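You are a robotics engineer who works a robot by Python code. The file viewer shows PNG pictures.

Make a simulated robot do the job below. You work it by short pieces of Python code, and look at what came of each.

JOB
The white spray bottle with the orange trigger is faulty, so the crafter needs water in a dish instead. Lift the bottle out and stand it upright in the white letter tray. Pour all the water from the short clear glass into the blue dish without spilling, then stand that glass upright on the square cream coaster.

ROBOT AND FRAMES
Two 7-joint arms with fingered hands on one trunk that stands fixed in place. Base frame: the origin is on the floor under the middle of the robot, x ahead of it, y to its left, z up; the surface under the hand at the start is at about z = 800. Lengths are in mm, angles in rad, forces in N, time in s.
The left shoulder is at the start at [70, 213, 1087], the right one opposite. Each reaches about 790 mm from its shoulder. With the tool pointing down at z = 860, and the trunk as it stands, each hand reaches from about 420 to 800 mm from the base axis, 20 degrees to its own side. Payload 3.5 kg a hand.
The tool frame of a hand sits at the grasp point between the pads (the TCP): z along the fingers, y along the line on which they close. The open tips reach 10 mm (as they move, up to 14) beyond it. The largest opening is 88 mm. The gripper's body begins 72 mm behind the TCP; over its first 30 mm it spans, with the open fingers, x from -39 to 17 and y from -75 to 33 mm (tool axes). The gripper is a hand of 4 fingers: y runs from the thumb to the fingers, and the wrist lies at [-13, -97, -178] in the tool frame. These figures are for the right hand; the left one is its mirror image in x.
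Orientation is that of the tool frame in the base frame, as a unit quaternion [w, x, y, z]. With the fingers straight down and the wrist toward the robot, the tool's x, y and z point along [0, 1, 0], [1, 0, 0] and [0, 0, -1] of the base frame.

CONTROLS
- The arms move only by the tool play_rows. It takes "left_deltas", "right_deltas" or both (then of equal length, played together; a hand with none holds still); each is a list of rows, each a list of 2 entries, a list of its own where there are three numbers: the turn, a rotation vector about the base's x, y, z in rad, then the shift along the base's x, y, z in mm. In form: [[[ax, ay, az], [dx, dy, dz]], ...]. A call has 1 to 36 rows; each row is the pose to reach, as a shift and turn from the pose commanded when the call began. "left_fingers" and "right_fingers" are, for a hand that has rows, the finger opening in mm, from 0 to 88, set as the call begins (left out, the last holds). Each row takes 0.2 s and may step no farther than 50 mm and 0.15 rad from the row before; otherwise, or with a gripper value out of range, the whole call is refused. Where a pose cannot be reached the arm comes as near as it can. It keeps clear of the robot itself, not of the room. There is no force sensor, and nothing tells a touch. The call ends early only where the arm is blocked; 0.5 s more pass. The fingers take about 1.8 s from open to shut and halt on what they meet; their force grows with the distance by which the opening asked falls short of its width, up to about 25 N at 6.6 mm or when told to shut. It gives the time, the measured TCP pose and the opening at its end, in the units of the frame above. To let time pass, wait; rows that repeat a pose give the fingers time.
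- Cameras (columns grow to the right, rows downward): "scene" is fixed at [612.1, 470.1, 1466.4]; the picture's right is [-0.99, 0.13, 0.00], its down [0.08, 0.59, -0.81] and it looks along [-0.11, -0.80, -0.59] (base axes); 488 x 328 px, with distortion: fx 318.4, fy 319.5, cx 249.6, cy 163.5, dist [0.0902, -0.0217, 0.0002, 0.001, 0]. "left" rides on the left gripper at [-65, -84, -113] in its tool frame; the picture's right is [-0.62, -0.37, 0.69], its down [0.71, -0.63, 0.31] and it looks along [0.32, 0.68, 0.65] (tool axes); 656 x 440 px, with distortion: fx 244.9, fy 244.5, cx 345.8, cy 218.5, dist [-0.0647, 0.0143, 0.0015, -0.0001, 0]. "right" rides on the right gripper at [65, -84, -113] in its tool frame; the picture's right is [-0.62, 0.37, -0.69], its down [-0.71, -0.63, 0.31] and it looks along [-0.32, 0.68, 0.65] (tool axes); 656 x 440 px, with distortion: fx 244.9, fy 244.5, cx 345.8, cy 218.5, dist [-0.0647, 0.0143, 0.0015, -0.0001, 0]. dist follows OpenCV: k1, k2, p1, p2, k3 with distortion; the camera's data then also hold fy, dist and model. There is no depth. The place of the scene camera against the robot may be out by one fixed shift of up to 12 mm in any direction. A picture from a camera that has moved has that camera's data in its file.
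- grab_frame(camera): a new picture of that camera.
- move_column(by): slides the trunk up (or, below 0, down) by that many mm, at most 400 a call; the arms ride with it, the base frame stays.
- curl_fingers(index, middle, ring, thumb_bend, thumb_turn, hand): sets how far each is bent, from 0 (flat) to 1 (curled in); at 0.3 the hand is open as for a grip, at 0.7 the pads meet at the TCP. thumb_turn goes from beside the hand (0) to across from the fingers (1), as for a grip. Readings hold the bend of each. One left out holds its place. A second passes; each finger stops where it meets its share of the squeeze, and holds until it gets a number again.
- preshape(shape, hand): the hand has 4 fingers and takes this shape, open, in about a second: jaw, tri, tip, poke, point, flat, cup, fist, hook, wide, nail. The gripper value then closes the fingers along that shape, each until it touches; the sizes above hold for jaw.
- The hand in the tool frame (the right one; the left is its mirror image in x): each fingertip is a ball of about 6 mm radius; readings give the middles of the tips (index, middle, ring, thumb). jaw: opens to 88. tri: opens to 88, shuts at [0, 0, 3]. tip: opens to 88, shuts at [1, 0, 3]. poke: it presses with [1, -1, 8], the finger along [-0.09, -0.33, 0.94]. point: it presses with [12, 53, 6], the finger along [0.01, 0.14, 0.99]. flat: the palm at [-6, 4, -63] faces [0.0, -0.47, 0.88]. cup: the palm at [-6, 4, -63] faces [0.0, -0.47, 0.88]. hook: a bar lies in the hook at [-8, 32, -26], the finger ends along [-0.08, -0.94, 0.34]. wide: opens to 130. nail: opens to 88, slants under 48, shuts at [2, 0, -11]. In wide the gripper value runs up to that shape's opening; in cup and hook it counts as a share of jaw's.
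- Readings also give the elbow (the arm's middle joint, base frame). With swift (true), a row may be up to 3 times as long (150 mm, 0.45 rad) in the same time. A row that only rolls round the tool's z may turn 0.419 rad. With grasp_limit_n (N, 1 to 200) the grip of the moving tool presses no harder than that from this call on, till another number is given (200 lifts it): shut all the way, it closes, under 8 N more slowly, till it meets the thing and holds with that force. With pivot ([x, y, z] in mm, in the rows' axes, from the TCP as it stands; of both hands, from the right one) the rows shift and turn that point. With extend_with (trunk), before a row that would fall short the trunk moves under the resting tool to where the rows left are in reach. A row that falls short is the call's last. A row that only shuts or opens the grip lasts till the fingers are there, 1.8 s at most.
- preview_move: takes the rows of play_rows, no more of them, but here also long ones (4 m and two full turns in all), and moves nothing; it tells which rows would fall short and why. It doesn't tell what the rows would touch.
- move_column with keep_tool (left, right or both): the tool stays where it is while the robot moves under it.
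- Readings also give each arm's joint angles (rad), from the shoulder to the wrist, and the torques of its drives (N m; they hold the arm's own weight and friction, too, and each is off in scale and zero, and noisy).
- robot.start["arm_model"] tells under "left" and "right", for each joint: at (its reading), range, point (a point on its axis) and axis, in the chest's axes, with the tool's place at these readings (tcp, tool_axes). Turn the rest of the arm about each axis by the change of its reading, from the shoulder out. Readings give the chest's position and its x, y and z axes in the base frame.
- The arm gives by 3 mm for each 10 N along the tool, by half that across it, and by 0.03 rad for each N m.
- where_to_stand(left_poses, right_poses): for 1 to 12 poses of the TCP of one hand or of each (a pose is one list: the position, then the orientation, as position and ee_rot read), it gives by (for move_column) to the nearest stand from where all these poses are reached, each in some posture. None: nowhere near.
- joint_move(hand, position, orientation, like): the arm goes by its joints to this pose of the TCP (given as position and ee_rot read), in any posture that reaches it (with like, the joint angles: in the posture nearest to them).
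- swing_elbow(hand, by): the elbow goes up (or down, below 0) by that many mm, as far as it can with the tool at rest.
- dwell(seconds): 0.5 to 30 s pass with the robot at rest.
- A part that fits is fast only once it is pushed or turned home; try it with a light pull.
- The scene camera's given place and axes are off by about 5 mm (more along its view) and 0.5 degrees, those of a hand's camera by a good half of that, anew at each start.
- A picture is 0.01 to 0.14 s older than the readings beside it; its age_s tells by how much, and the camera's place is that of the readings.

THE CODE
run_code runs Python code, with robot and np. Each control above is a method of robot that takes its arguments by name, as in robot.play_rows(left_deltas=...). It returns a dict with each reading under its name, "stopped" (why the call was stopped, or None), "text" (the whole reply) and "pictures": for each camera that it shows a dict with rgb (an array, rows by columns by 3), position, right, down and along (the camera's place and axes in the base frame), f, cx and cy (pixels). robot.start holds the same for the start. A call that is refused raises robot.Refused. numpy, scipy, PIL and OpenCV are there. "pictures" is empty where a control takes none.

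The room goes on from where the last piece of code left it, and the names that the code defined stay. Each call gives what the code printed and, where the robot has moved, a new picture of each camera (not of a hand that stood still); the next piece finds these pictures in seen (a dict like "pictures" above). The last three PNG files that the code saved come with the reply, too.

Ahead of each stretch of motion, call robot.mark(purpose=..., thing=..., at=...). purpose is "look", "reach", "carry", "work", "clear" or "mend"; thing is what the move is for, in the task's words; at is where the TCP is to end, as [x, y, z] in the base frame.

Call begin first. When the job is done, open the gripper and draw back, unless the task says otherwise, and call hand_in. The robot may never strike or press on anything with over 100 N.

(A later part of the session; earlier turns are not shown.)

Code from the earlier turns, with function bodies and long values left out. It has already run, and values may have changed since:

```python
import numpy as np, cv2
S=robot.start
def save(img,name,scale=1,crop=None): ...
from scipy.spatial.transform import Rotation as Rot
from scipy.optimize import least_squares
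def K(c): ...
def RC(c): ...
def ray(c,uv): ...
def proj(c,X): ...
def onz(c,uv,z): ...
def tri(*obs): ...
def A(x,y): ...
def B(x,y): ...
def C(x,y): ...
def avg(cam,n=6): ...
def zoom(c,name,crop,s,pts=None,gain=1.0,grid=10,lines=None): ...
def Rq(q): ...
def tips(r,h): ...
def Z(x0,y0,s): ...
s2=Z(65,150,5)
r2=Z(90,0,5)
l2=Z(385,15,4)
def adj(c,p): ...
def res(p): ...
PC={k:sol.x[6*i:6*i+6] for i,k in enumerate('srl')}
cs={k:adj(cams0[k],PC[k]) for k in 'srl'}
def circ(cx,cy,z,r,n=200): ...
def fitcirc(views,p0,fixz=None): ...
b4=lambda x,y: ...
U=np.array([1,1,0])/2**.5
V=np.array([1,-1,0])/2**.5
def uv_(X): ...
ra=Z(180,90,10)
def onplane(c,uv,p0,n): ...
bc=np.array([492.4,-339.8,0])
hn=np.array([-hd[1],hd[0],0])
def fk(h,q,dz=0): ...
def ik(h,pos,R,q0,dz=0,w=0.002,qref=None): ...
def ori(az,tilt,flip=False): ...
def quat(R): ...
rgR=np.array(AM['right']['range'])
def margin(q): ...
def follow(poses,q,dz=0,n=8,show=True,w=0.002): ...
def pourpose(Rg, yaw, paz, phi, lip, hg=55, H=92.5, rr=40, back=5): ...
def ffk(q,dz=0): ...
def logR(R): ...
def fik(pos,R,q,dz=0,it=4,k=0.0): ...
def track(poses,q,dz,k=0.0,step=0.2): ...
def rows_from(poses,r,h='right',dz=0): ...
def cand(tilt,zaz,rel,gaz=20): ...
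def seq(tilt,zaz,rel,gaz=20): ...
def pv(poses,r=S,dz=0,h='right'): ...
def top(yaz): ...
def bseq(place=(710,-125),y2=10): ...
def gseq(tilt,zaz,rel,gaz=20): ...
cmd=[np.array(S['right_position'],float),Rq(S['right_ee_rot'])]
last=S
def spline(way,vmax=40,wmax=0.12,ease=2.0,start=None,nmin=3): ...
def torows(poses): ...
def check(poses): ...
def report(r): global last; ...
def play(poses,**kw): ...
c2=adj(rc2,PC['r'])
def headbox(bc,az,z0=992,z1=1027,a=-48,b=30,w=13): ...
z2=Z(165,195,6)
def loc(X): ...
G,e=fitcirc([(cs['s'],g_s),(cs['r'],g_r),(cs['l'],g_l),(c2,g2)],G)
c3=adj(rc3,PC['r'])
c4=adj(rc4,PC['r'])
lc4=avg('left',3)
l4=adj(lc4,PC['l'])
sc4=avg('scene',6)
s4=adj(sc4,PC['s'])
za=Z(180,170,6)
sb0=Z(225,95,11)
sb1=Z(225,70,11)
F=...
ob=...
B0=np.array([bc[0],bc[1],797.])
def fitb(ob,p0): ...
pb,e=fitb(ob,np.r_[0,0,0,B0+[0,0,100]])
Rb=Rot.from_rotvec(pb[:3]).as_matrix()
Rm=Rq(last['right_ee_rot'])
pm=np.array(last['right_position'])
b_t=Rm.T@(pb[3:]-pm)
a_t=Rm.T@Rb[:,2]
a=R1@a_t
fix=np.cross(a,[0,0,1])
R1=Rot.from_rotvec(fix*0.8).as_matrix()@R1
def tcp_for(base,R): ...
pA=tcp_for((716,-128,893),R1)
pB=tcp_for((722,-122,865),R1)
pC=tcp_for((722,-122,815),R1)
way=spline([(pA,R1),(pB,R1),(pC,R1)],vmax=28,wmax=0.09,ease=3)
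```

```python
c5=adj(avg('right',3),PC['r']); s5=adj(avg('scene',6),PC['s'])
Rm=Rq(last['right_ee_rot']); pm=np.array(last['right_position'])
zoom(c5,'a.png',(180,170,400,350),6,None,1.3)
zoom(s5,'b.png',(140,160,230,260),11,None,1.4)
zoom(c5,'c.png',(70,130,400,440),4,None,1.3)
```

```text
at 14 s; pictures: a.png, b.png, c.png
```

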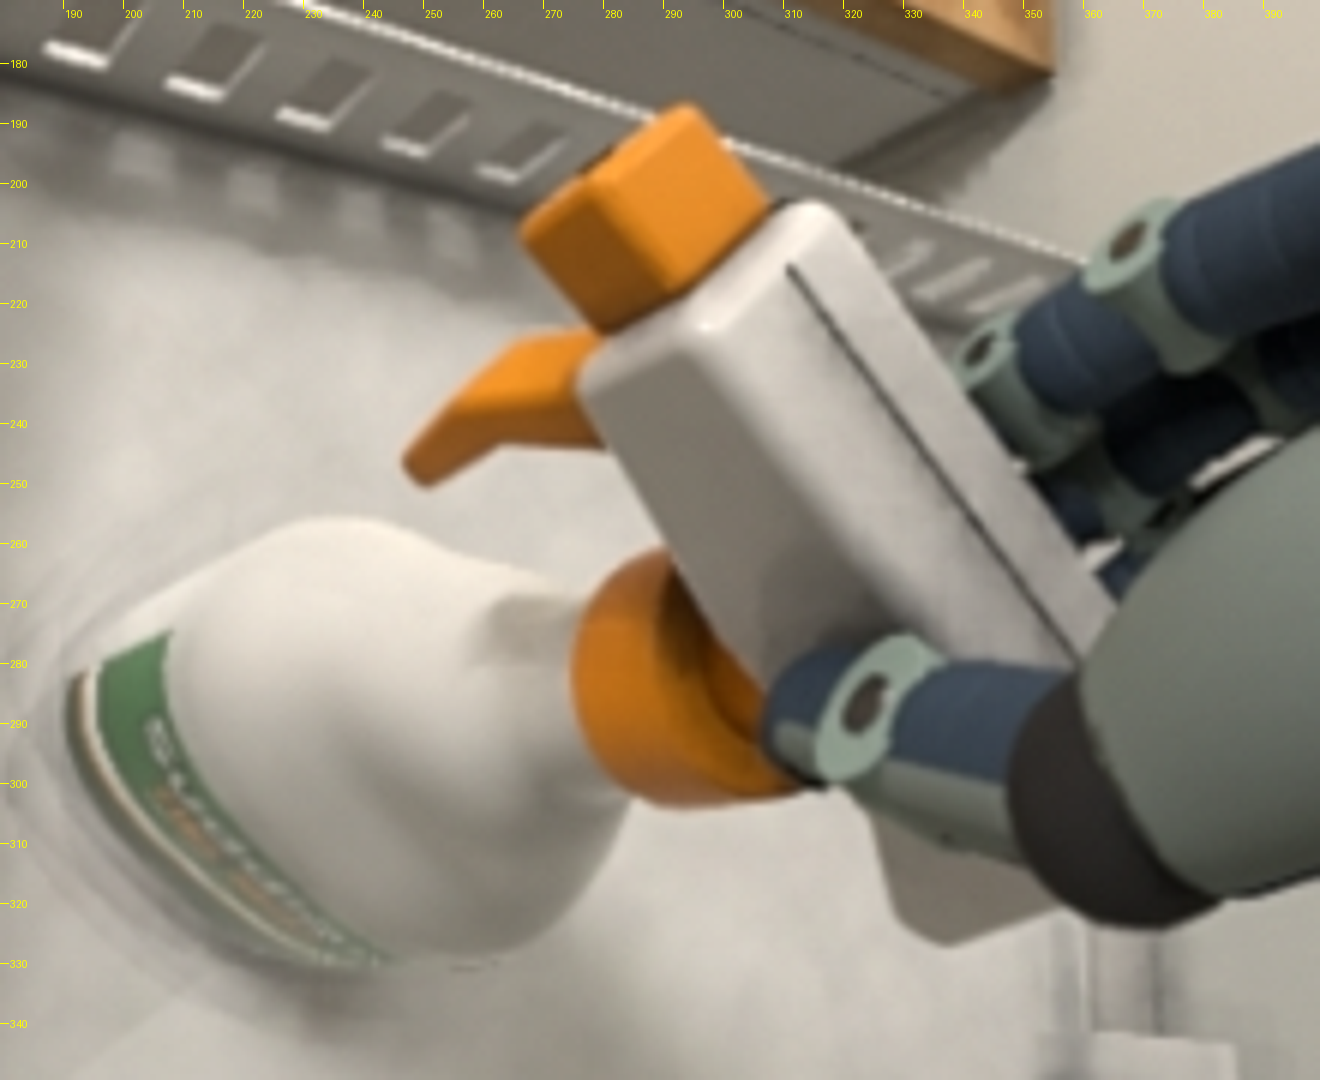

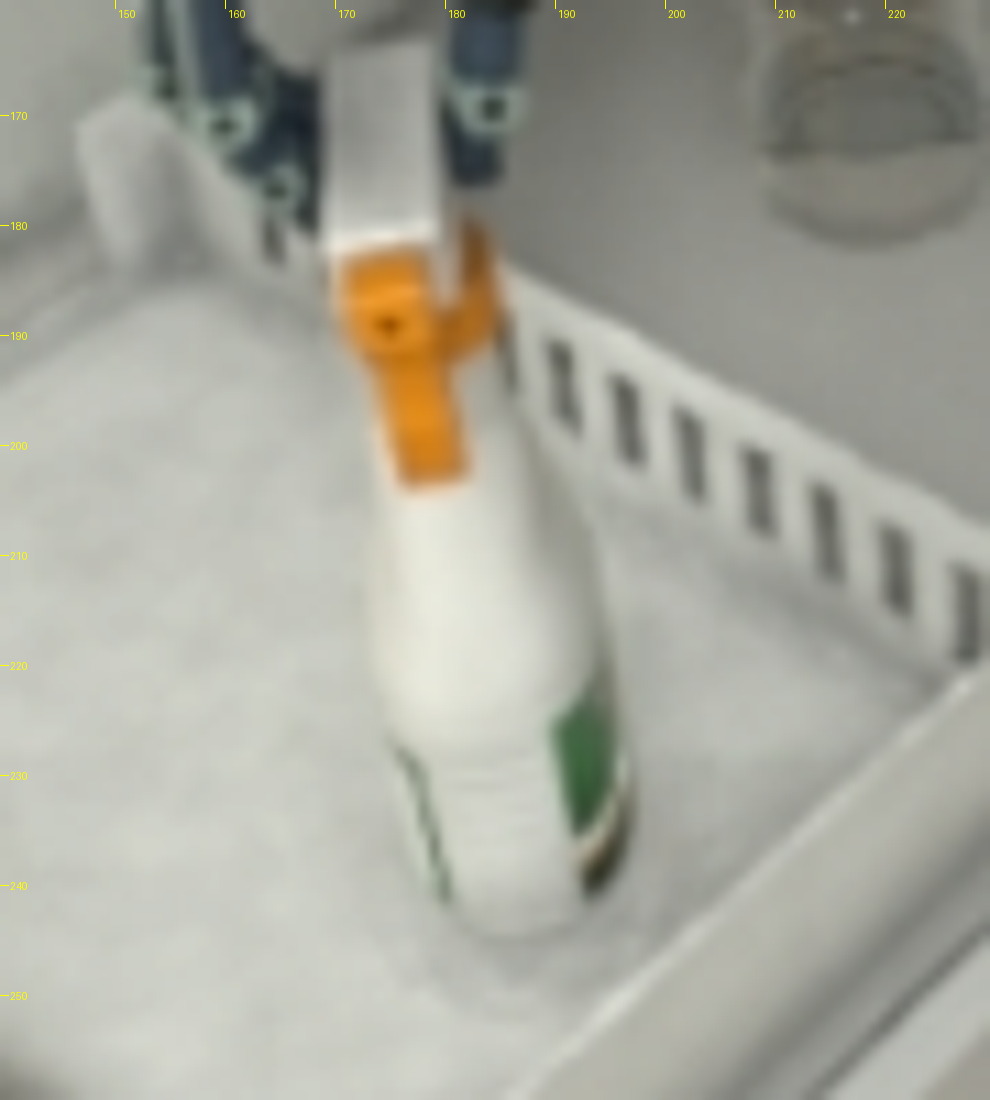

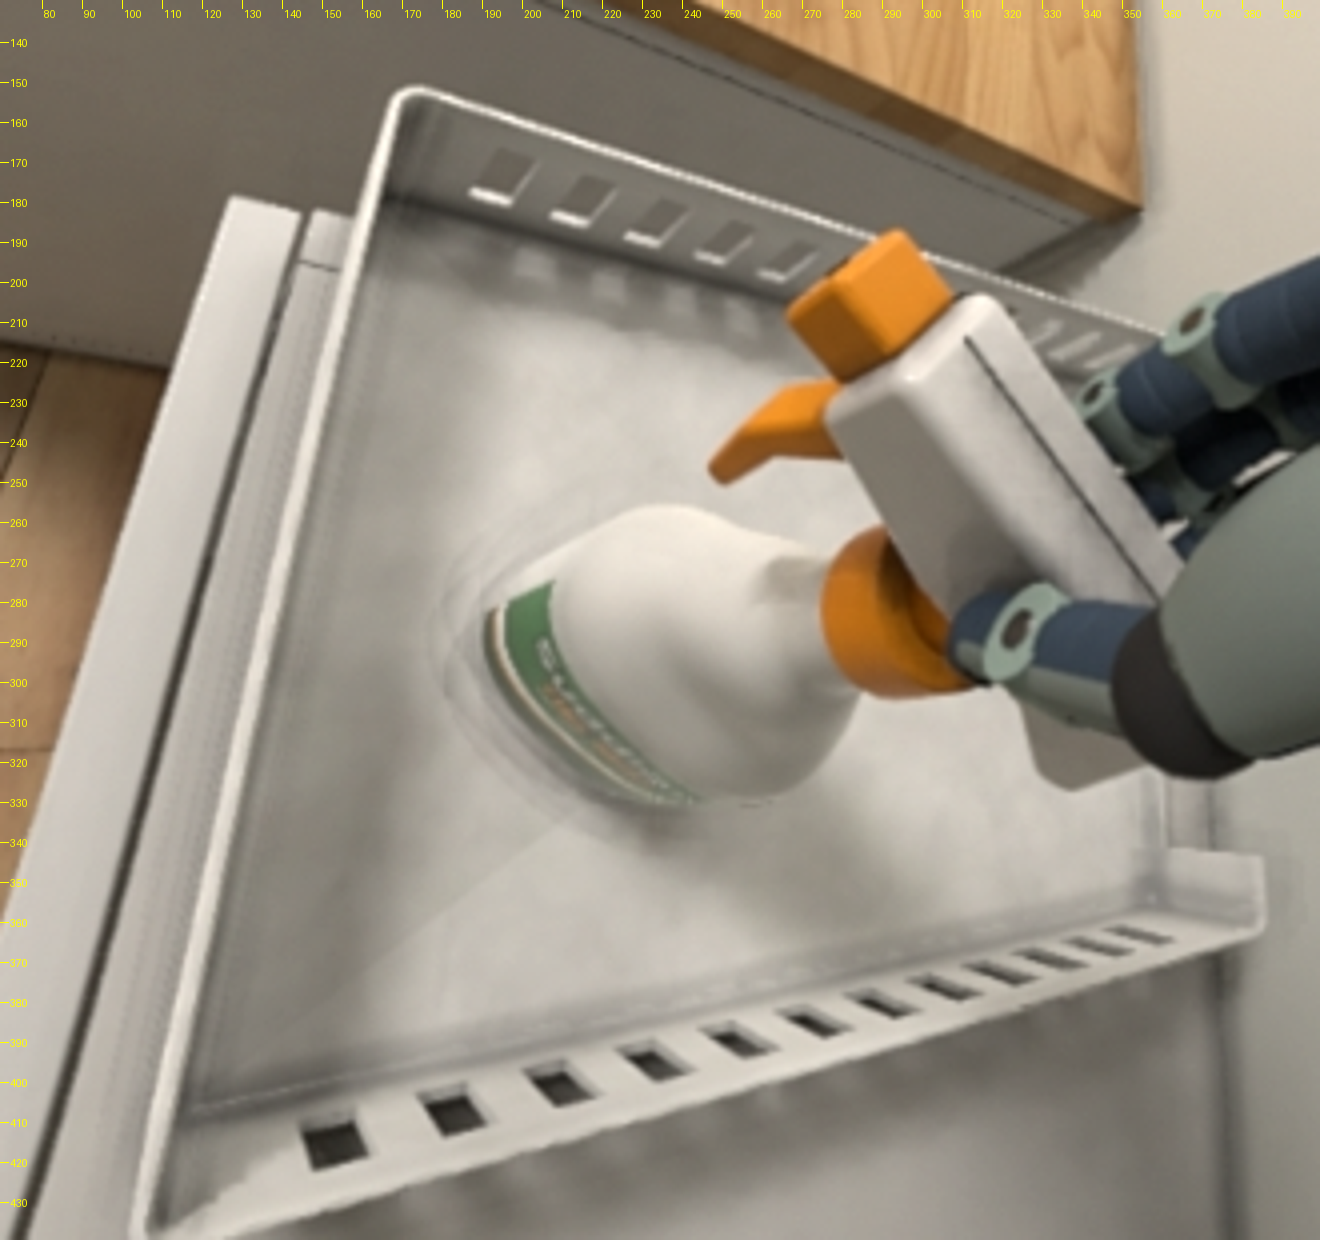

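```python
sb2=Z(140,160,11)
ob=[(c5,'noz',za(598,162)),(c5,'seam',za(788,265)),(c5,'trig',za(428,488)),(c5,'green',za(172,630)),(s5,'noz',sb2(390,324)),(s5,'trig',sb2(468,482)),(s5,'green',sb2(552,722)),(s5,'lab2',sb2(398,745))]
pb,e=fitb(ob,np.r_[0,0,-1.2,722,-122,815]); print(np.degrees(pb[:3]),pb[3:],e.round(1))
Rb=Rot.from_rotvec(pb[:3]).as_matrix(); print('axis',np.round(Rb[:,2],3).tolist(),'tcp above',pm[2]-pb[5])
# same with the picture at the grasp, for reference
ob3=[(c3,'noz',za(583,148)),(c3,'seam',za(780,247)),(c3,'trig',za(420,482)),(c3,'green',za(168,630))]
p3,e=fitb(ob3,np.r_[0,0,0,B0]); print('at grasp',np.degrees(p3[:3]),p3[3:],e.round(1),np.round(Rot.from_rotvec(p3[:3]).as_matrix()[:,2],3).tolist())
p5,e=fitb(ob[:4],pb); print('hand cam only',p5[3:],np.round(Rot.from_rotvec(p5[:3]).as_matrix()[:,2],3).tolist())
zc=Z(70,130,4)
print('floor corner',onplane(c5,zc(385,205),U*561,U),onplane(c5,zc(700,275),U*563,U), onplane(c5,zc(400,1075),U*320,U))
```

```text
[ -2.32  -0.6  -71.44] [ 719.27 -133.61  811.42] [ 0.3 -0.2 -0.4  0.4 -0.4 -0.5  1.6 -0.5  0.2 -0.1 -0.5 -1.  -0.2 -0.7  4.1  2. ]
axis [0.014, 0.037, 0.999] tcp above 215.68320950548696
at grasp [-0.09 -0.1  -5.38] [ 493.07 -341.36  794.89] [ 0.1  0.1  0.1  0.1 -0.6 -0.5  0.3  0.3] [-0.002, 0.002, 1.0]
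hand cam only [ 718.64 -132.56  810.68] [0.029, 0.032, 0.999]
floor corner [763.21  30.17 792.6 ] [835.38 -39.18 802.28] [ 624.21 -171.66  811.45]
at 14 s; pictures: none, as the robot has not moved
```

```python
fix=np.cross([0.022,0.034,1],[0,0,1]); R2=Rot.from_rotvec(fix).as_matrix()@cmd[1]
p0=cmd[0].copy()
way=[(p0+[0,0,-3],Rot.from_rotvec(fix*.5).as_matrix()@cmd[1]),(p0+[0,0,-7],R2),(p0+[0,0,-11],R2),(p0+[0,0,-13.5],R2),(p0+[0,0,-14.5],R2)]
r=play(way)
c6=adj(avg('right',3),PC['r']); s6=adj(avg('scene',6),PC['s'])
zoom(c6,'a.png',(180,170,400,350),6,None,1.3)
zoom(s6,'b.png',(140,160,230,260),11,None,1.4)
```

```text
t 15.8 stopped None pos [724.8, -117.0, 1013.3] dpos [-2.35  1.03  1.53] drot [0.002, -0.004, -0.0] w 12.6
 q [2.005, -0.155, -0.134, 0.838, -0.236, -0.49, 0.161] elbow [346.2, -169.5, 1283.4] u 125 chest [4.8, -0.1, 1185.4]
 tips [[4.9, 13.1, 2.9], [-10.2, 11.9, 3.2], [-23.1, 11.4, 0.0], [-0.4, -17.7, 2.4]] tau [17.34, 1.32, -0.35, -6.77, 0.26, 0.48, 0.01]
at 16 s; pictures: scene, right, a.png, b.png
```

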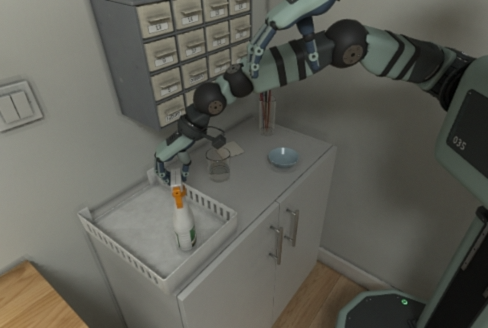

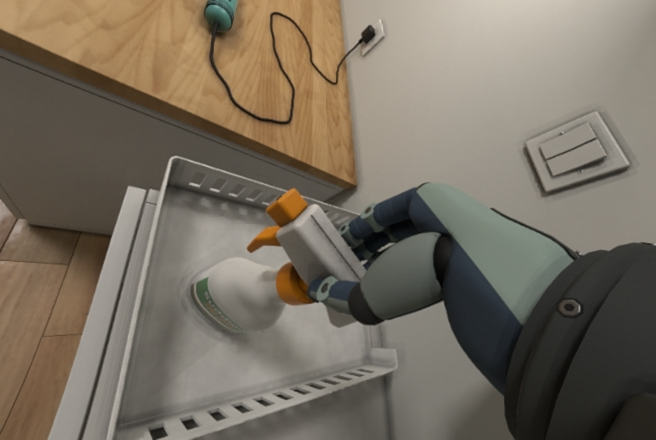

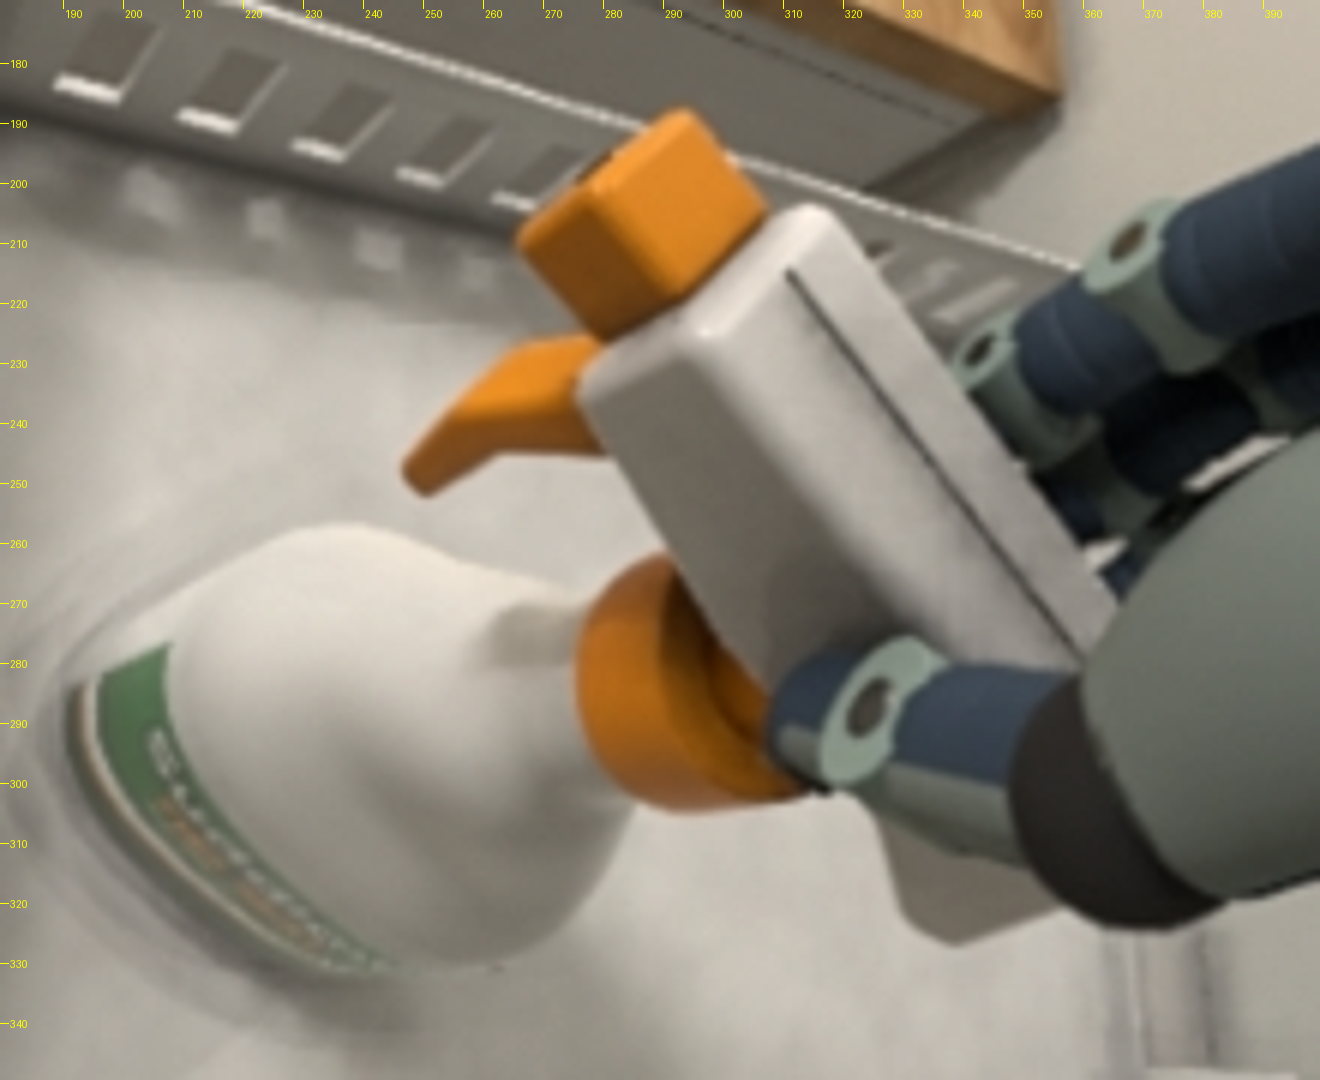

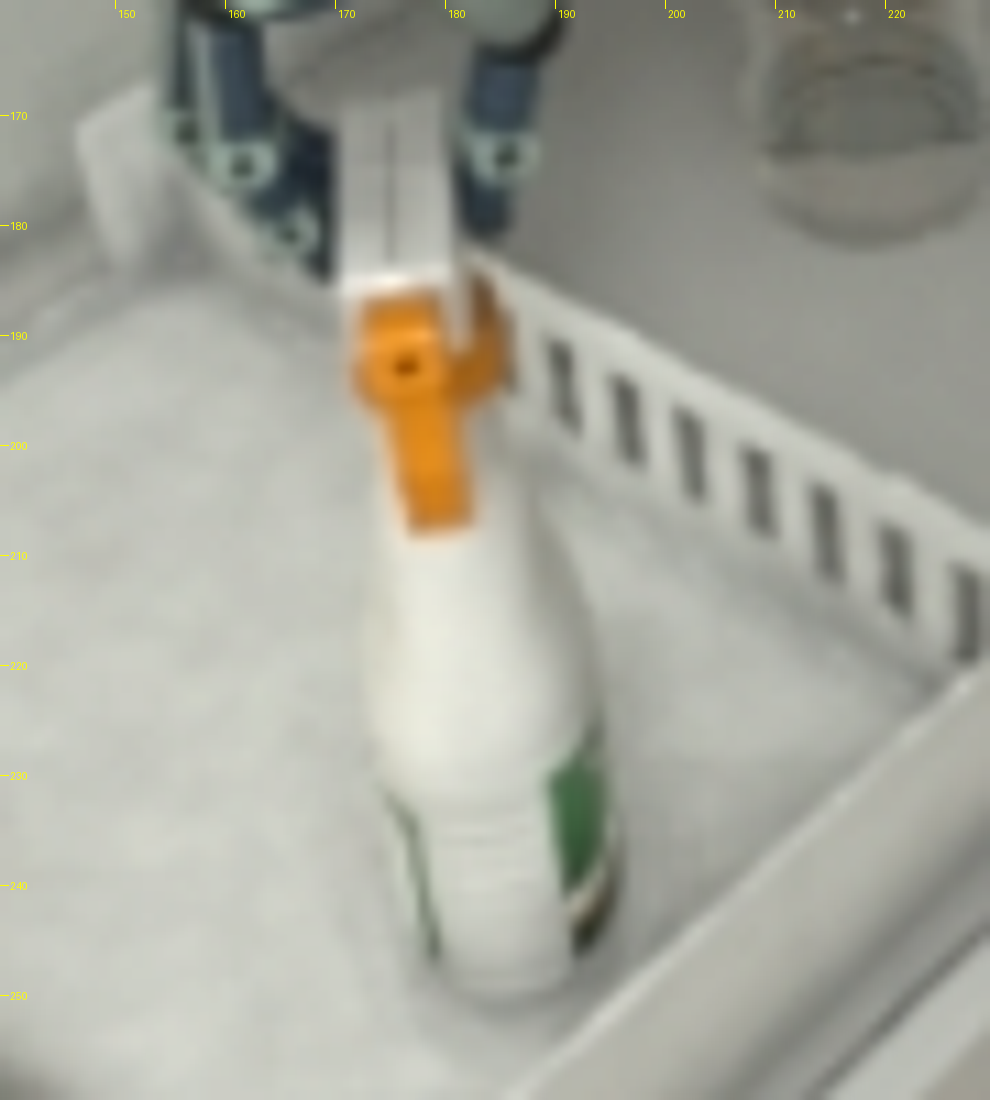

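```python
q0=np.array(S['right_joint angles'])
for k in [0,0.02,0.05,0.1,0.2]:
    Q,E,PP,keys=track([((410,-400,1105),top(42)),((492,-340,1062),top(72)),((489,-339,1008),top(72)),((721,-124,1004),top(10)),((727,-118,926),top(10))],q0,0,k,0.1)
    print(k,Q[keys[1]],Q[keys[2]],Q[keys[4]])
print('real [2.592, 0.501, -0.379, 1.225, -1.206, -1.101, -0.702] [2.522, 0.421, -0.52, 1.358, -1.199, -0.913, -0.873] [2.002, -0.164, -0.145, 0.771, -0.227, -0.586, 0.159]')
# swivel family for a pose
def family(pos,R,dz,n=60,seed=0):
    rng=np.random.default_rng(seed); out=[]
    for i in range(n):
        q=np.array([rng.uniform(.5,2.8),rng.uniform(-.3,1.5),rng.uniform(-1.5,1.5),rng.uniform(.8,2.2),rng.uniform(-1,1),rng.uniform(-1,1.8),rng.uniform(-2,2)])
        for j in range(25):
            T,RT,pts,axs=ffk(q,dz); e=np.r_[(pos-T)/300,logR(R@RT.T)]; J=np.r_[np.cross(axs,T-pts).T/300,axs.T]
            d=J.T@np.linalg.solve(J@J.T+1e-3*np.eye(6),e); d*=min(1,.6/max(np.abs(d).max(),1e-9)); q=np.clip(q+d,rgR[:,0],rgR[:,1])
        T,RT,pts,axs=ffk(q,dz)
        if np.linalg.norm(pos-T)+200*np.linalg.norm(logR(R@RT.T))<1: out.append((q,pts))
    return out
Rg=ori(20,20)
for zaz,rel in [(30,5),(40,20),(45,45)]:
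    paz=zaz+rel; p=np.array([np.cos(np.radians(paz)),np.sin(np.radians(paz)),0]); Lp=np.array([396,-428,0])-12*p
    for phi,zl in [(40,900),(70,865),(110,855)]:
        pos,R=pourpose(Rg,zaz-20,paz,phi,Lp+[0,0,zl],hg=51); fam=sorted(family(pos,R,165,30),key=lambda f:f[1][3]@U)
        print(zaz,rel,phi,'tcp',pos.round(),'wrist u',round(fam[0][1][5]@U))
        for q,pts in fam[::max(1,len(fam)//5)]: print('    ',q,'m %.2f'%margin(q),'elb',pts[3].round(),'u',round(pts[3]@U),'J5u',round(pts[4]@U))
```

```text
0 [ 2.48  0.47 -0.45  1.07 -1.47 -1.01 -0.5 ] [ 2.4   0.36 -0.66  1.22 -1.47 -0.77 -0.71] [ 1.95 -0.18 -0.32  0.7  -0.42 -0.54  0.35]
0.02 [ 2.49  0.48 -0.44  1.09 -1.44 -1.03 -0.53] [ 2.41  0.37 -0.64  1.24 -1.44 -0.8  -0.73] [ 1.96 -0.17 -0.26  0.71 -0.36 -0.55  0.29]
0.05 [ 2.53  0.5  -0.39  1.15 -1.32 -1.08 -0.61] [ 2.46  0.4  -0.57  1.28 -1.32 -0.87 -0.79] [ 1.97 -0.15 -0.16  0.74 -0.26 -0.56  0.19]
0.1 [ 2.57  0.51 -0.36  1.19 -1.21 -1.11 -0.69] [ 2.5   0.43 -0.51  1.32 -1.21 -0.92 -0.86] [ 1.98 -0.13 -0.07  0.75 -0.17 -0.57  0.1 ]
0.2 [ 2.6   0.53 -0.33  1.23 -1.1  -1.14 -0.77] [ 2.53  0.46 -0.45  1.36 -1.1  -0.96 -0.93] [ 1.98 -0.11  0.01  0.76 -0.08 -0.57  0.01]
real [2.592, 0.501, -0.379, 1.225, -1.206, -1.101, -0.702] [2.522, 0.421, -0.52, 1.358, -1.199, -0.913, -0.873] [2.002, -0.164, -0.145, 0.771, -0.227, -0.586, 0.159]
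30 5 40 tcp [ 343. -466.  891.] wrist u -159
     [ 1.95  2.12  0.53  2.14 -0.    0.66 -1.02] m 0.38 elb [ -52. -473. 1176.] u -371 J5u -216
     [ 0.84  1.75  1.21  2.13 -0.42  0.69 -0.75] m 0.38 elb [  43. -508. 1262.] u -329 J5u -215
     [ 2.68  1.32 -0.87  2.12 -0.64  0.73 -0.6 ] m 0.28 elb [ 110. -504. 1290.] u -279 J5u -214
     [ 2.42  1.23 -0.7   2.12 -0.73  0.76 -0.54] m 0.40 elb [ 140. -498. 1297.] u -253 J5u -214
     [ 1.58  0.48 -0.82  2.05 -1.47  1.06 -0.06] m 0.00 elb [ 322. -368. 1234.] u -32 J5u -201
30 5 70 tcp [ 345. -464.  884.] wrist u -75
     [ 2.87  1.81 -0.1   2.11  1.19  1.11 -0.23] m 0.10 elb [  78. -499. 1173.] u -298 J5u -95
     [1.95 1.4  0.54 2.12 0.99 1.   0.04] m 0.39 elb [ 139. -501. 1253.] u -256 J5u -76
     [2.07 1.33 0.36 2.13 0.94 0.98 0.09] m 0.39 elb [ 154. -497. 1267.] u -243 J5u -73
     [ 2.14  0.85 -0.06  2.14  0.64  0.87  0.41] m 0.37 elb [ 248. -437. 1330.] u -134 J5u -55
     [ 2.06  0.57 -0.23  2.15  0.43  0.82  0.59] m 0.36 elb [ 299. -377. 1342.] u -55 J5u -46
     [ 1.88  0.14 -0.5   2.16  0.11  0.79  0.87] m 0.35 elb [ 354. -269. 1314.] u 60 J5u -34
30 5 110 tcp [ 364. -451.  902.] wrist u 58
     [1.75 0.48 0.45 1.75 1.47 0.3  0.48] m 0.00 elb [ 338. -338. 1272.] u 0 J5u 112
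     [1.75 0.48 0.45 1.75 1.47 0.3  0.48] m 0.00 elb [ 338. -338. 1273.] u 0 J5u 112
     [1.76 0.44 0.39 1.76 1.42 0.27 0.49] m 0.05 elb [ 341. -330. 1277.] u 8 J5u 112
     [1.82 0.25 0.15 1.81 1.18 0.14 0.57] m 0.29 elb [ 355. -282. 1295.] u 52 J5u 108
     [ 1.83  0.05 -0.07  1.84  0.93  0.03  0.68] m 0.45 elb [ 362. -229. 1300.] u 94 J5u 103
     [ 1.83 -0.01 -0.12  1.85  0.86  0.01  0.7 ] m 0.39 elb [ 362. -215. 1299.] u 105 J5u 102
     [ 1.69 -0.4  -0.59  1.89  0.31 -0.11  0.95] m 0.00 elb [ 349. -114. 1260.] u 166 J5u 96
40 20 40 tcp [ 365. -486.  891.] wrist u -189
     [ 2.03  2.14  0.46  1.96 -0.12  0.32 -1.3 ] m 0.43 elb [ -51. -469. 1163.] u -368 J5u -238
     [ 1.01  1.71  0.97  1.94 -0.64  0.4  -0.99] m 0.57 elb [  48. -509. 1246.] u -326 J5u -241
     [ 2.64  1.41 -0.86  1.92 -0.84  0.47 -0.88] m 0.33 elb [  98. -508. 1264.] u -290 J5u -243
     [ 2.06  1.21 -0.53  1.9  -1.07  0.57 -0.74] m 0.39 elb [ 161. -494. 1272.] u -236 J5u -246
     [ 0.92 -0.04 -1.39  1.9  -1.05  1.71  1.17] m 0.30 elb [ 303. -229. 1069.] u 53 J5u -138
40 20 70 tcp [ 366. -483.  884.] wrist u -120
     [ 2.17  1.94  0.17  2.09 -0.38  0.87 -1.75] m 0.43 elb [   1. -490. 1170.] u -345 J5u -180
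     [ 0.95  1.61  1.13  2.08 -0.57  0.93 -1.46] m 0.43 elb [  74. -509. 1233.] u -308 J5u -182
     [ 2.54  1.48 -0.54  2.08 -0.61  0.95 -1.38] m 0.42 elb [  97. -508. 1248.] u -291 J5u -181
     [ 2.12  1.19 -0.34  2.07 -0.73  1.01 -1.11] m 0.44 elb [ 171. -490. 1281.] u -226 J5u -177
     [ 1.7   0.24 -0.67  2.09 -0.45  1.26  0.27] m 0.43 elb [ 353. -299. 1264.] u 38 J5u -100
     [ 1.56  0.01 -0.68  2.09  0.08  1.27  0.99] m 0.42 elb [ 364. -235. 1225.] u 91 J5u -63
40 20 110 tcp [ 378. -463.  902.] wrist u -12
     [ 0.65  1.28  1.82  2.07  0.64  1.7  -1.15] m 0.31 elb [ 142. -488. 1168.] u -245 J5u -47
     [ 1.48  1.22  0.67  2.09 -0.23  1.68 -1.58] m 0.33 elb [ 187. -484. 1218.] u -210 J5u -70
     [ 1.55  1.16  0.52  2.08 -0.42  1.69 -1.68] m 0.32 elb [ 200. -478. 1223.] u -197 J5u -74
     [1.61 0.18 0.06 1.99 1.47 0.78 1.  ] m 0.00 elb [ 361. -263. 1233.] u 69 J5u 48
     [ 1.6   0.04 -0.07  2.01  1.33  0.72  1.05] m 0.14 elb [ 365. -227. 1231.] u 98 J5u 45
     [ 1.44 -0.4  -0.53  2.06  0.86  0.54  1.25] m 0.00 elb [ 342. -111. 1191.] u 163 J5u 35
45 45 40 tcp [ 400. -495.  892.] wrist u -208
     [ 2.26  2.03  0.08  1.68 -0.5  -0.07 -1.34] m 0.54 elb [ -11. -479. 1148.] u -346 J5u -248
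     [ 2.34  1.8  -0.28  1.64 -0.81  0.03 -1.16] m 0.63 elb [  36. -499. 1180.] u -327 J5u -253
     [ 2.97  1.67 -1.09  1.61 -1.    0.13 -1.04] m 0.00 elb [  74. -504. 1195.] u -305 J5u -258
     [ 1.11  1.42  0.58  1.57 -1.17  0.24 -0.94] m 0.29 elb [ 112. -503. 1204.] u -277 J5u -264
     [ 1.28  0.38 -0.49  1.63  0.89  1.89  2.03] m 0.12 elb [ 320. -335. 1149.] u -10 J5u -140
     [ 1.11  0.15 -1.01  1.68 -0.49  1.84  1.21] m 0.16 elb [ 321. -280. 1109.] u 29 J5u -156
45 45 70 tcp [ 400. -491.  885.] wrist u -179
     [ 2.37  2.06 -0.11  1.74 -0.71  0.08 -1.95] m 0.50 elb [  -8. -472. 1129.] u -340 J5u -221
     [ 2.48  2.57  0.4   1.78 -0.05 -0.04 -2.33] m 0.00 elb [ -58. -383. 1045.] u -312 J5u -215
     [ 0.74  1.37  0.95  1.64 -1.31  0.4  -1.63] m 0.15 elb [ 112. -498. 1181.] u -273 J5u -238
     [ 1.11  1.27  0.43  1.61 -1.46  0.52 -1.56] m 0.01 elb [ 147. -491. 1184.] u -244 J5u -243
     [ 1.39  0.46 -0.3   1.72  0.85  1.88  1.27] m 0.13 elb [ 322. -351. 1178.] u -21 J5u -111
     [ 1.27  0.19 -0.77  1.77 -0.35  1.84  0.59] m 0.17 elb [ 337. -289. 1148.] u 34 J5u -135
45 45 110 tcp [ 400. -467.  903.] wrist u -136
     [ 2.54  2.19 -0.32  1.82 -0.98  0.06 -2.86] m 0.14 elb [ -10. -447. 1088.] u -323 J5u -173
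     [ 2.66  2.06 -0.59  1.79 -1.16  0.14 -2.79] m 0.21 elb [  20. -466. 1104.] u -315 J5u -177
     [ 2.97  1.94 -1.06  1.75 -1.37  0.26 -2.71] m 0.00 elb [  61. -479. 1120.] u -295 J5u -183
     [ 2.97  1.94 -1.06  1.75 -1.37  0.26 -2.71] m 0.00 elb [  61. -479. 1120.] u -295 J5u -183
     [ 1.46  0.38 -0.34  1.88  0.09  2.01 -0.12] m 0.00 elb [ 336. -330. 1193.] u 4 J5u -96
     [ 1.45  0.36 -0.36  1.88  0.05  2.01 -0.14] m 0.00 elb [ 337. -327. 1192.] u 7 J5u -97
     [ 0.4  -0.25 -1.32  1.73  1.47  0.32  2.35] m 0.00 elb [ 178. -167.  979.] u 8 J5u -164
     [ 0.4  -0.25 -1.32  1.73  1.47  0.32  2.35] m 0.00 elb [ 178. -167.  979.] u 8 J5u -164
at 16 s; pictures: none, as the robot has not moved
```

```python
robot.mark(purpose='clear',thing='white spray bottle',at=(cmd[0]+[0,0,65]).tolist())
r=play([tuple(cmd)],right_fingers=70)
print(r['right_grip_width'])
if r['right_grip_width']>55:
    r=robot.move_column(by=65); cmd[0]=cmd[0]+[0,0,65]; report(r)
s7=adj(avg('scene',6),PC['s'])
zoom(s7,'a.png',(140,70,340,270),6,None,1.4)
```

```text
t 17.6 stopped None pos [723.9, -118.0, 1012.8] dpos [-3.25  0.03  1.03] drot [0.002, -0.004, -0.0] w 70.8
 q [2.0, -0.155, -0.134, 0.833, -0.234, -0.492, 0.161] elbow [349.2, -173.5, 1281.2] u 124 chest [4.4, -0.1, 1185.3]
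 tips [[5.2, 41.0, 3.7], [-9.3, 41.0, 3.9], [-22.5, 40.9, 0.8], [-0.6, -41.1, 2.8]] tau [16.85, 1.18, -0.31, -5.88, 0.23, 0.38, 0.06]
70.8
t 19.0 stopped None pos [724.0, -117.3, 1076.9] dpos [-3.15  0.73  0.13] drot [0.002, -0.004, -0.0] w 70.8
 q [2.004, -0.155, -0.138, 0.834, -0.237, -0.494, 0.164] elbow [346.3, -169.0, 1346.5] u 125 chest [5.3, -0.3, 1248.6]
 tips [[5.2, 41.0, 3.7], [-9.3, 41.0, 3.9], [-22.5, 40.9, 0.8], [-0.4, -42.1, 3.8]] tau [17.03, 0.89, -0.41, -5.74, 0.16, 0.4, 0.05]
at 19 s; pictures: scene, right, left, a.png
```

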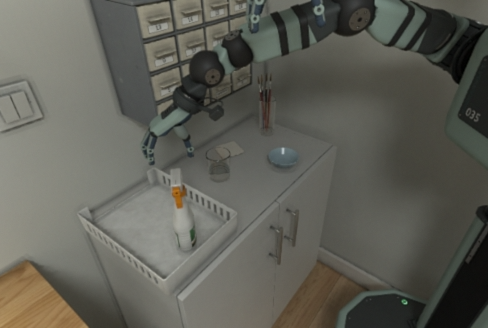

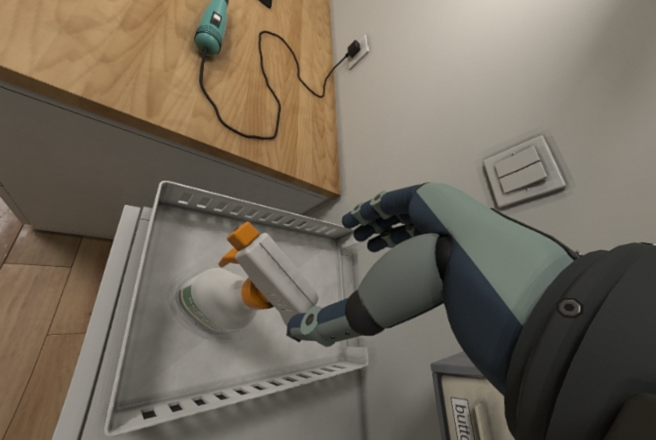

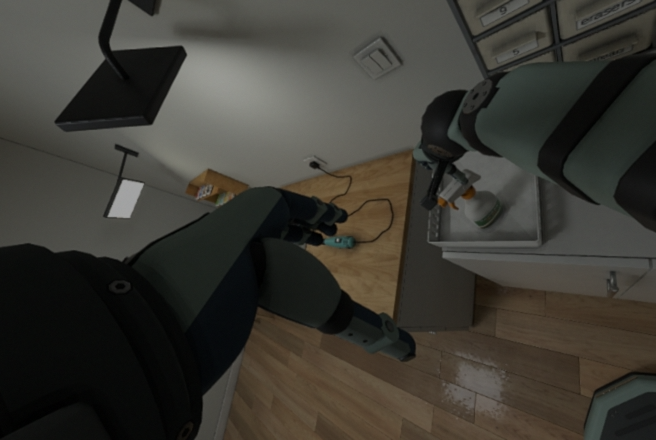

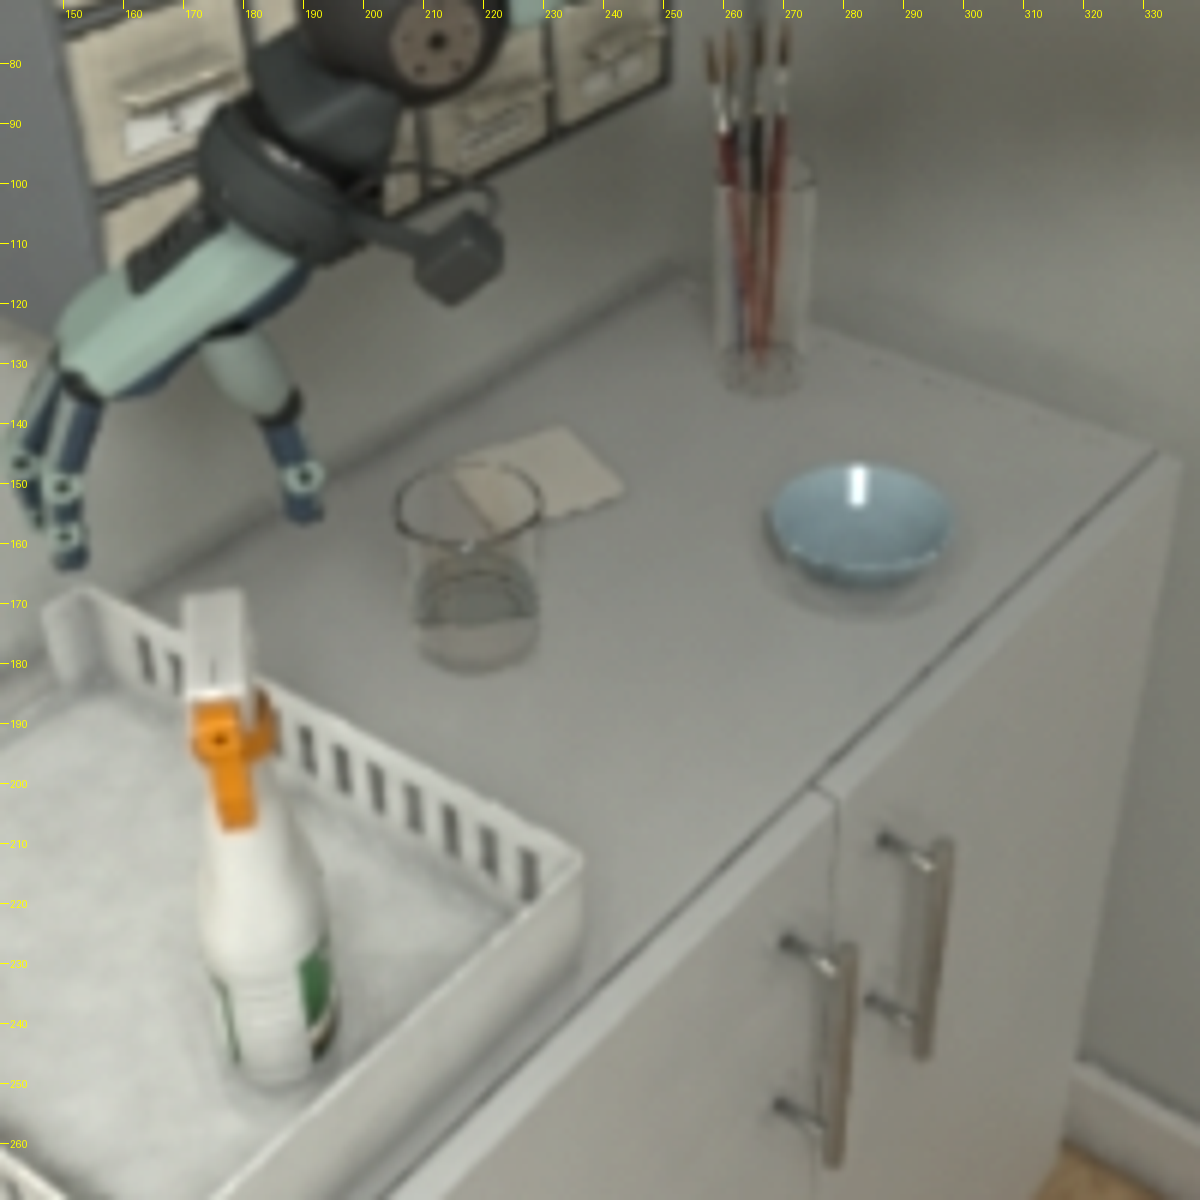

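```python
zj=Z(140,70,6); JAR=onz(s7,zj(760,365),798); print('jar',JAR,uv_(JAR))
DZ=163; GC=np.array([624.5,-386.7]); DC=np.array([396,-428.3,0]); CC=np.array([584,-542.])
HG=52
def plan(gaz,tilt,zaz,rel,caz):
    Rg=ori(gaz,tilt); zh=Rg[:,2]*[1,1,0]; zh/=np.linalg.norm(zh); g=np.r_[GC,797+HG]+4*zh
    paz=zaz+rel; p=np.array([np.cos(np.radians(paz)),np.sin(np.radians(paz)),0])
    reach=[((610,-270,1055),Rot.from_rotvec(logR(Rg@cmd[1].T)*.45).as_matrix()@cmd[1]),(g-105*Rg[:,2]+[0,12,50],Rot.from_rotvec(logR(Rg@cmd[1].T)*.92).as_matrix()@cmd[1]),(g-65*Rg[:,2],Rg),(g,Rg)]
    pp=lambda phi,b,zl,yaw=zaz-gaz: pourpose(Rg,yaw,paz,phi,DC+b*p+[0,0,zl],hg=HG,back=4)
    carry=[(g+[0,0,50],Rg),((500,-440,915),ori(zaz,tilt)),pp(28,20,935),pp(45,-10,905),pp(60,-12,875),pp(85,-12,857),pp(108,-8,857)]
    Rc=ori(caz,tilt); zc=Rc[:,2]*[1,1,0]; zc/=np.linalg.norm(zc); c=np.r_[CC,801+HG]+4*zc
    back=[pp(75,0,880),pp(35,50,935),((520,-510,905),ori((zaz+caz)/2,tilt)),(c+[0,0,30],Rc),(c,Rc)]
    return reach,carry,back
qn=np.array(last['right_joint angles'])
for prm in [(20,20,30,5,0),(20,20,25,0,0),(20,20,35,5,0),(20,20,35,15,0),(20,25,30,5,0),(25,20,25,-5,0),(20,20,30,-5,0),(20,20,40,10,0)]:
    a,b,c=plan(*prm); Q,E,PP,keys=track(a+b+c,qn,DZ,0.1,0.1)
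    print(prm,'margin %.2f err %.1f len %.1f'%(min(margin(q) for q in Q),E.max(),np.abs(np.diff(Q,axis=0)).sum()),'umin',(PP[:,3:6]@U).min(0).round(),'maxstep %.2f'%np.abs(np.diff(Q,axis=0)).max(),check(a+b+c))
a,b,c=plan(20,20,30,5,0); Q,E,PP,keys=track(a+b+c,qn,DZ,0.1,0.1)
for (p,R),k in zip(a+b+c,keys): print(np.round(p),Q[k],PP[k][3].round(),PP[k][5].round())
```

```text
jar [ 419.13 -664.95  798.  ] [-173.82  766.56  798.  ]
(20, 20, 30, 5, 0) margin 0.16 err 0.0 len 32.0 umin [-191. -213. -152.] maxstep 0.29 ok
(20, 20, 25, 0, 0) margin 0.17 err 0.0 len 31.1 umin [-162. -199. -139.] maxstep 0.28 ok
(20, 20, 35, 5, 0) margin 0.14 err 0.0 len 32.0 umin [-207. -223. -164.] maxstep 0.31 ok
(20, 20, 35, 15, 0) margin 0.00 err 39.3 len 36.3 umin [-195. -228. -166.] maxstep 0.44 ok
(20, 25, 30, 5, 0) margin 0.26 err 0.0 len 30.1 umin [-165. -197. -141.] maxstep 0.31 ok
(25, 20, 25, -5, 0) margin 0.21 err 0.0 len 30.6 umin [-178. -197. -139.] maxstep 0.24 ok
(20, 20, 30, -5, 0) margin 0.16 err 0.0 len 30.5 umin [-172. -208. -151.] maxstep 0.29 ok
(20, 20, 40, 10, 0) margin 0.14 err 0.0 len 33.3 umin [-220. -234. -175.] maxstep 0.32 ok
[ 610 -270 1055] [ 2.33  0.29 -0.15  1.85 -0.31  0.49  0.21] [ 294. -301. 1422.] [ 451. -308. 1175.]
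[ 536. -407.  935.] [ 1.71  0.76 -0.1   1.7  -1.04  1.01  0.12] [ 284. -418. 1251.] [ 342. -389.  992.]
[ 571. -406.  871.] [ 1.4   0.72  0.23  1.38 -0.76  1.03  0.43] [ 288. -403. 1184.] [ 377. -374.  920.]
[ 628. -385.  849.] [ 1.27  0.62  0.46  1.11 -0.47  0.92  0.58] [ 298. -375. 1152.] [ 434. -353.  898.]
[ 628. -385.  899.] [ 1.46  0.71  0.41  1.33 -0.49  0.95  0.49] [ 297. -397. 1198.] [ 434. -353.  948.]
[ 500 -440  915] [ 1.53  0.84 -0.14  1.53 -1.31  0.84  0.13] [ 262. -436. 1212.] [ 303. -442.  964.]
[ 371. -446.  916.] [ 1.97  0.96 -0.58  2.09 -1.24  0.79 -0.4 ] [ 222. -465. 1288.] [ 208. -424. 1036.]
[ 344. -465.  902.] [ 2.06  0.78 -0.68  2.17 -0.88  0.9  -0.19] [ 255. -433. 1323.] [ 214. -420. 1051.]
[ 343. -466.  886.] [ 2.06  0.56 -0.47  2.18 -0.1   0.93  0.37] [ 296. -381. 1341.] [ 247. -397. 1051.]
[ 351. -460.  889.] [ 1.97  0.27 -0.17  2.09  0.66  0.52  0.82] [ 342. -296. 1333.] [ 315. -349. 1055.]
[ 367. -449.  904.] [ 1.86  0.05 -0.07  1.87  0.9   0.05  0.69] [ 360. -229. 1306.] [ 382. -302. 1043.]
[ 357. -456.  904.] [ 2.09  0.41 -0.2   2.17  0.56  0.68  0.73] [ 317. -336. 1359.] [ 297. -362. 1074.]
[ 394. -430.  922.] [ 2.18  0.89 -0.53  2.17 -0.8   0.88 -0.22] [ 227. -452. 1328.] [ 244. -399. 1056.]
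[ 520 -510  905] [ 1.49  1.02  0.2   1.44 -0.9   0.85  0.27] [ 226. -462. 1208.] [ 329. -461.  954.]
[ 588. -542.  883.] [ 1.31  0.9   0.62  1.15 -0.26  0.92  0.66] [ 255. -433. 1176.] [ 417. -445.  932.]
[ 588. -542.  853.] [ 1.19  0.82  0.66  1.   -0.25  0.9   0.73] [ 260. -417. 1149.] [ 417. -445.  902.]
at 19 s; pictures: scene
```

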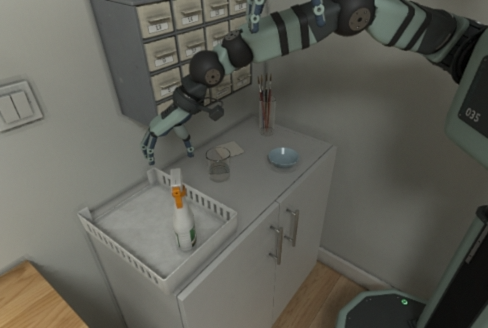

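```python
HP=[]
for x in [5,-9,-23]:
    for y,z,rr in [(50,2,8),(52,-15,9),(52,-35,10),(35,-60,12)]: HP.append((x,y,z,rr))
HP+=[(0,-50,1,8),(0,-46,-17,10),(0,-38,-45,12),(0,-35,-70,18),(-10,10,-75,26),(-10,-20,-100,30),(-13,-50,-120,42),(-13,-75,-150,42),(-13,-97,-178,48),(68,-90,-120,28)]
HP=np.array(HP,float)
def dcyl(P,c,r,z1):
    a=np.linalg.norm(P[:,:2]-np.array(c)[:2],axis=1)-r; b=P[:,2]-z1
    return np.where((a>0)&(b>0),np.hypot(a,b),np.maximum(a,b))
def dbox(P,lo,hi):
    Q=np.c_[P@U,P@V,P[:,2]]; d=np.maximum(np.array(lo)-Q,Q-np.array(hi)); return np.linalg.norm(np.maximum(d,0),axis=1)+np.minimum(d.max(1),0)
def clear(poses,glass=None):
    o={}
    for p,R in poses:
        P=HP[:,:3]@R.T+p; rr=HP[:,3]
        ds={'bottle':dcyl(P,(722,-115),60,1032),'dish':dcyl(P,DC,54,834),'jar':dcyl(P,JAR,45,1070),'org':dbox(P,(-55,722,1045),(355,900,1500)),'top':dbox(P,(-245,480,0),(555,900,798)),'tray':dbox(P,(315,510,790),(575,855,864)),'back':900-P@V,'side':P@U+335}
        if glass is not None: ds['glass']=dcyl(P,glass,39,890)
        for k,d in ds.items(): o[k]=min(o.get(k,1e9),round(float((d-rr).min())))
    return o
GAZ,TILT=22,22
a,b,c=plan(GAZ,TILT,25,-3,0); Rg=a[-1][1]; g=a[-1][0]
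way=spline(a[:3],vmax=40,wmax=0.11,ease=2.5)
print(len(way),check(way),clear(way,GC),check(a+b+c),clear(b+c))
if check(way)=='ok':
    robot.mark(purpose='reach',thing='short clear glass',at=g.tolist())
    r=play(way,right_fingers=88)
```

```text
19 ok {'bottle': 34, 'dish': 30, 'jar': 152, 'org': 12, 'top': 45, 'tray': 170, 'back': 151, 'side': 251, 'glass': 26} ok {'bottle': 182, 'dish': 22, 'jar': 59, 'org': 44, 'top': 25, 'tray': 120, 'back': 55, 'side': 152}
t 23.9 stopped None pos [571.2, -407.5, 874.4] dpos [-1.13  0.28  1.05] drot [-0.005, 0.004, -0.003] w 86.8
 q [1.45, 0.73, 0.188, 1.421, -0.757, 1.0, 0.407] elbow [288.6, -406.9, 1197.9] u -84 chest [3.2, -2.1, 1251.8]
 tips [[4.9, 48.4, 3.5], [-8.5, 49.7, 3.8], [-22.4, 50.0, 1.2], [0.0, -50.2, 1.2]] tau [10.39, 0.43, 2.13, -2.01, -0.71, 0.45, 0.03]
at 24 s; pictures: scene, right
```

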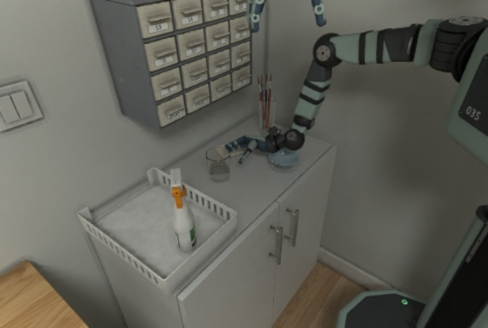

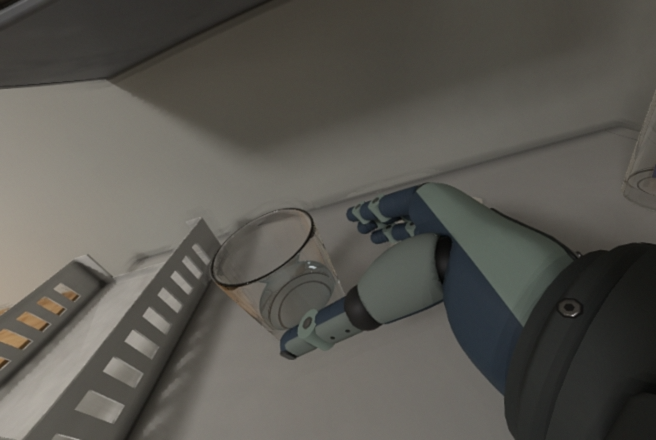

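```python
c8=adj(avg('right',4),PC['r'])
zoom(c8,'a.png',(195,185,415,375),6,proj(c8,tips(last,'right')),1.5,lines=[proj(c8,circ(*G)),proj(c8,circ(G[0],G[1],797,34.5)),proj(c8,circ(G[0],G[1],831,34.4))])
zoom(c8,'b.png',(195,185,415,375),6,None,1.5)
```

```text
at 24 s; pictures: a.png, b.png
```

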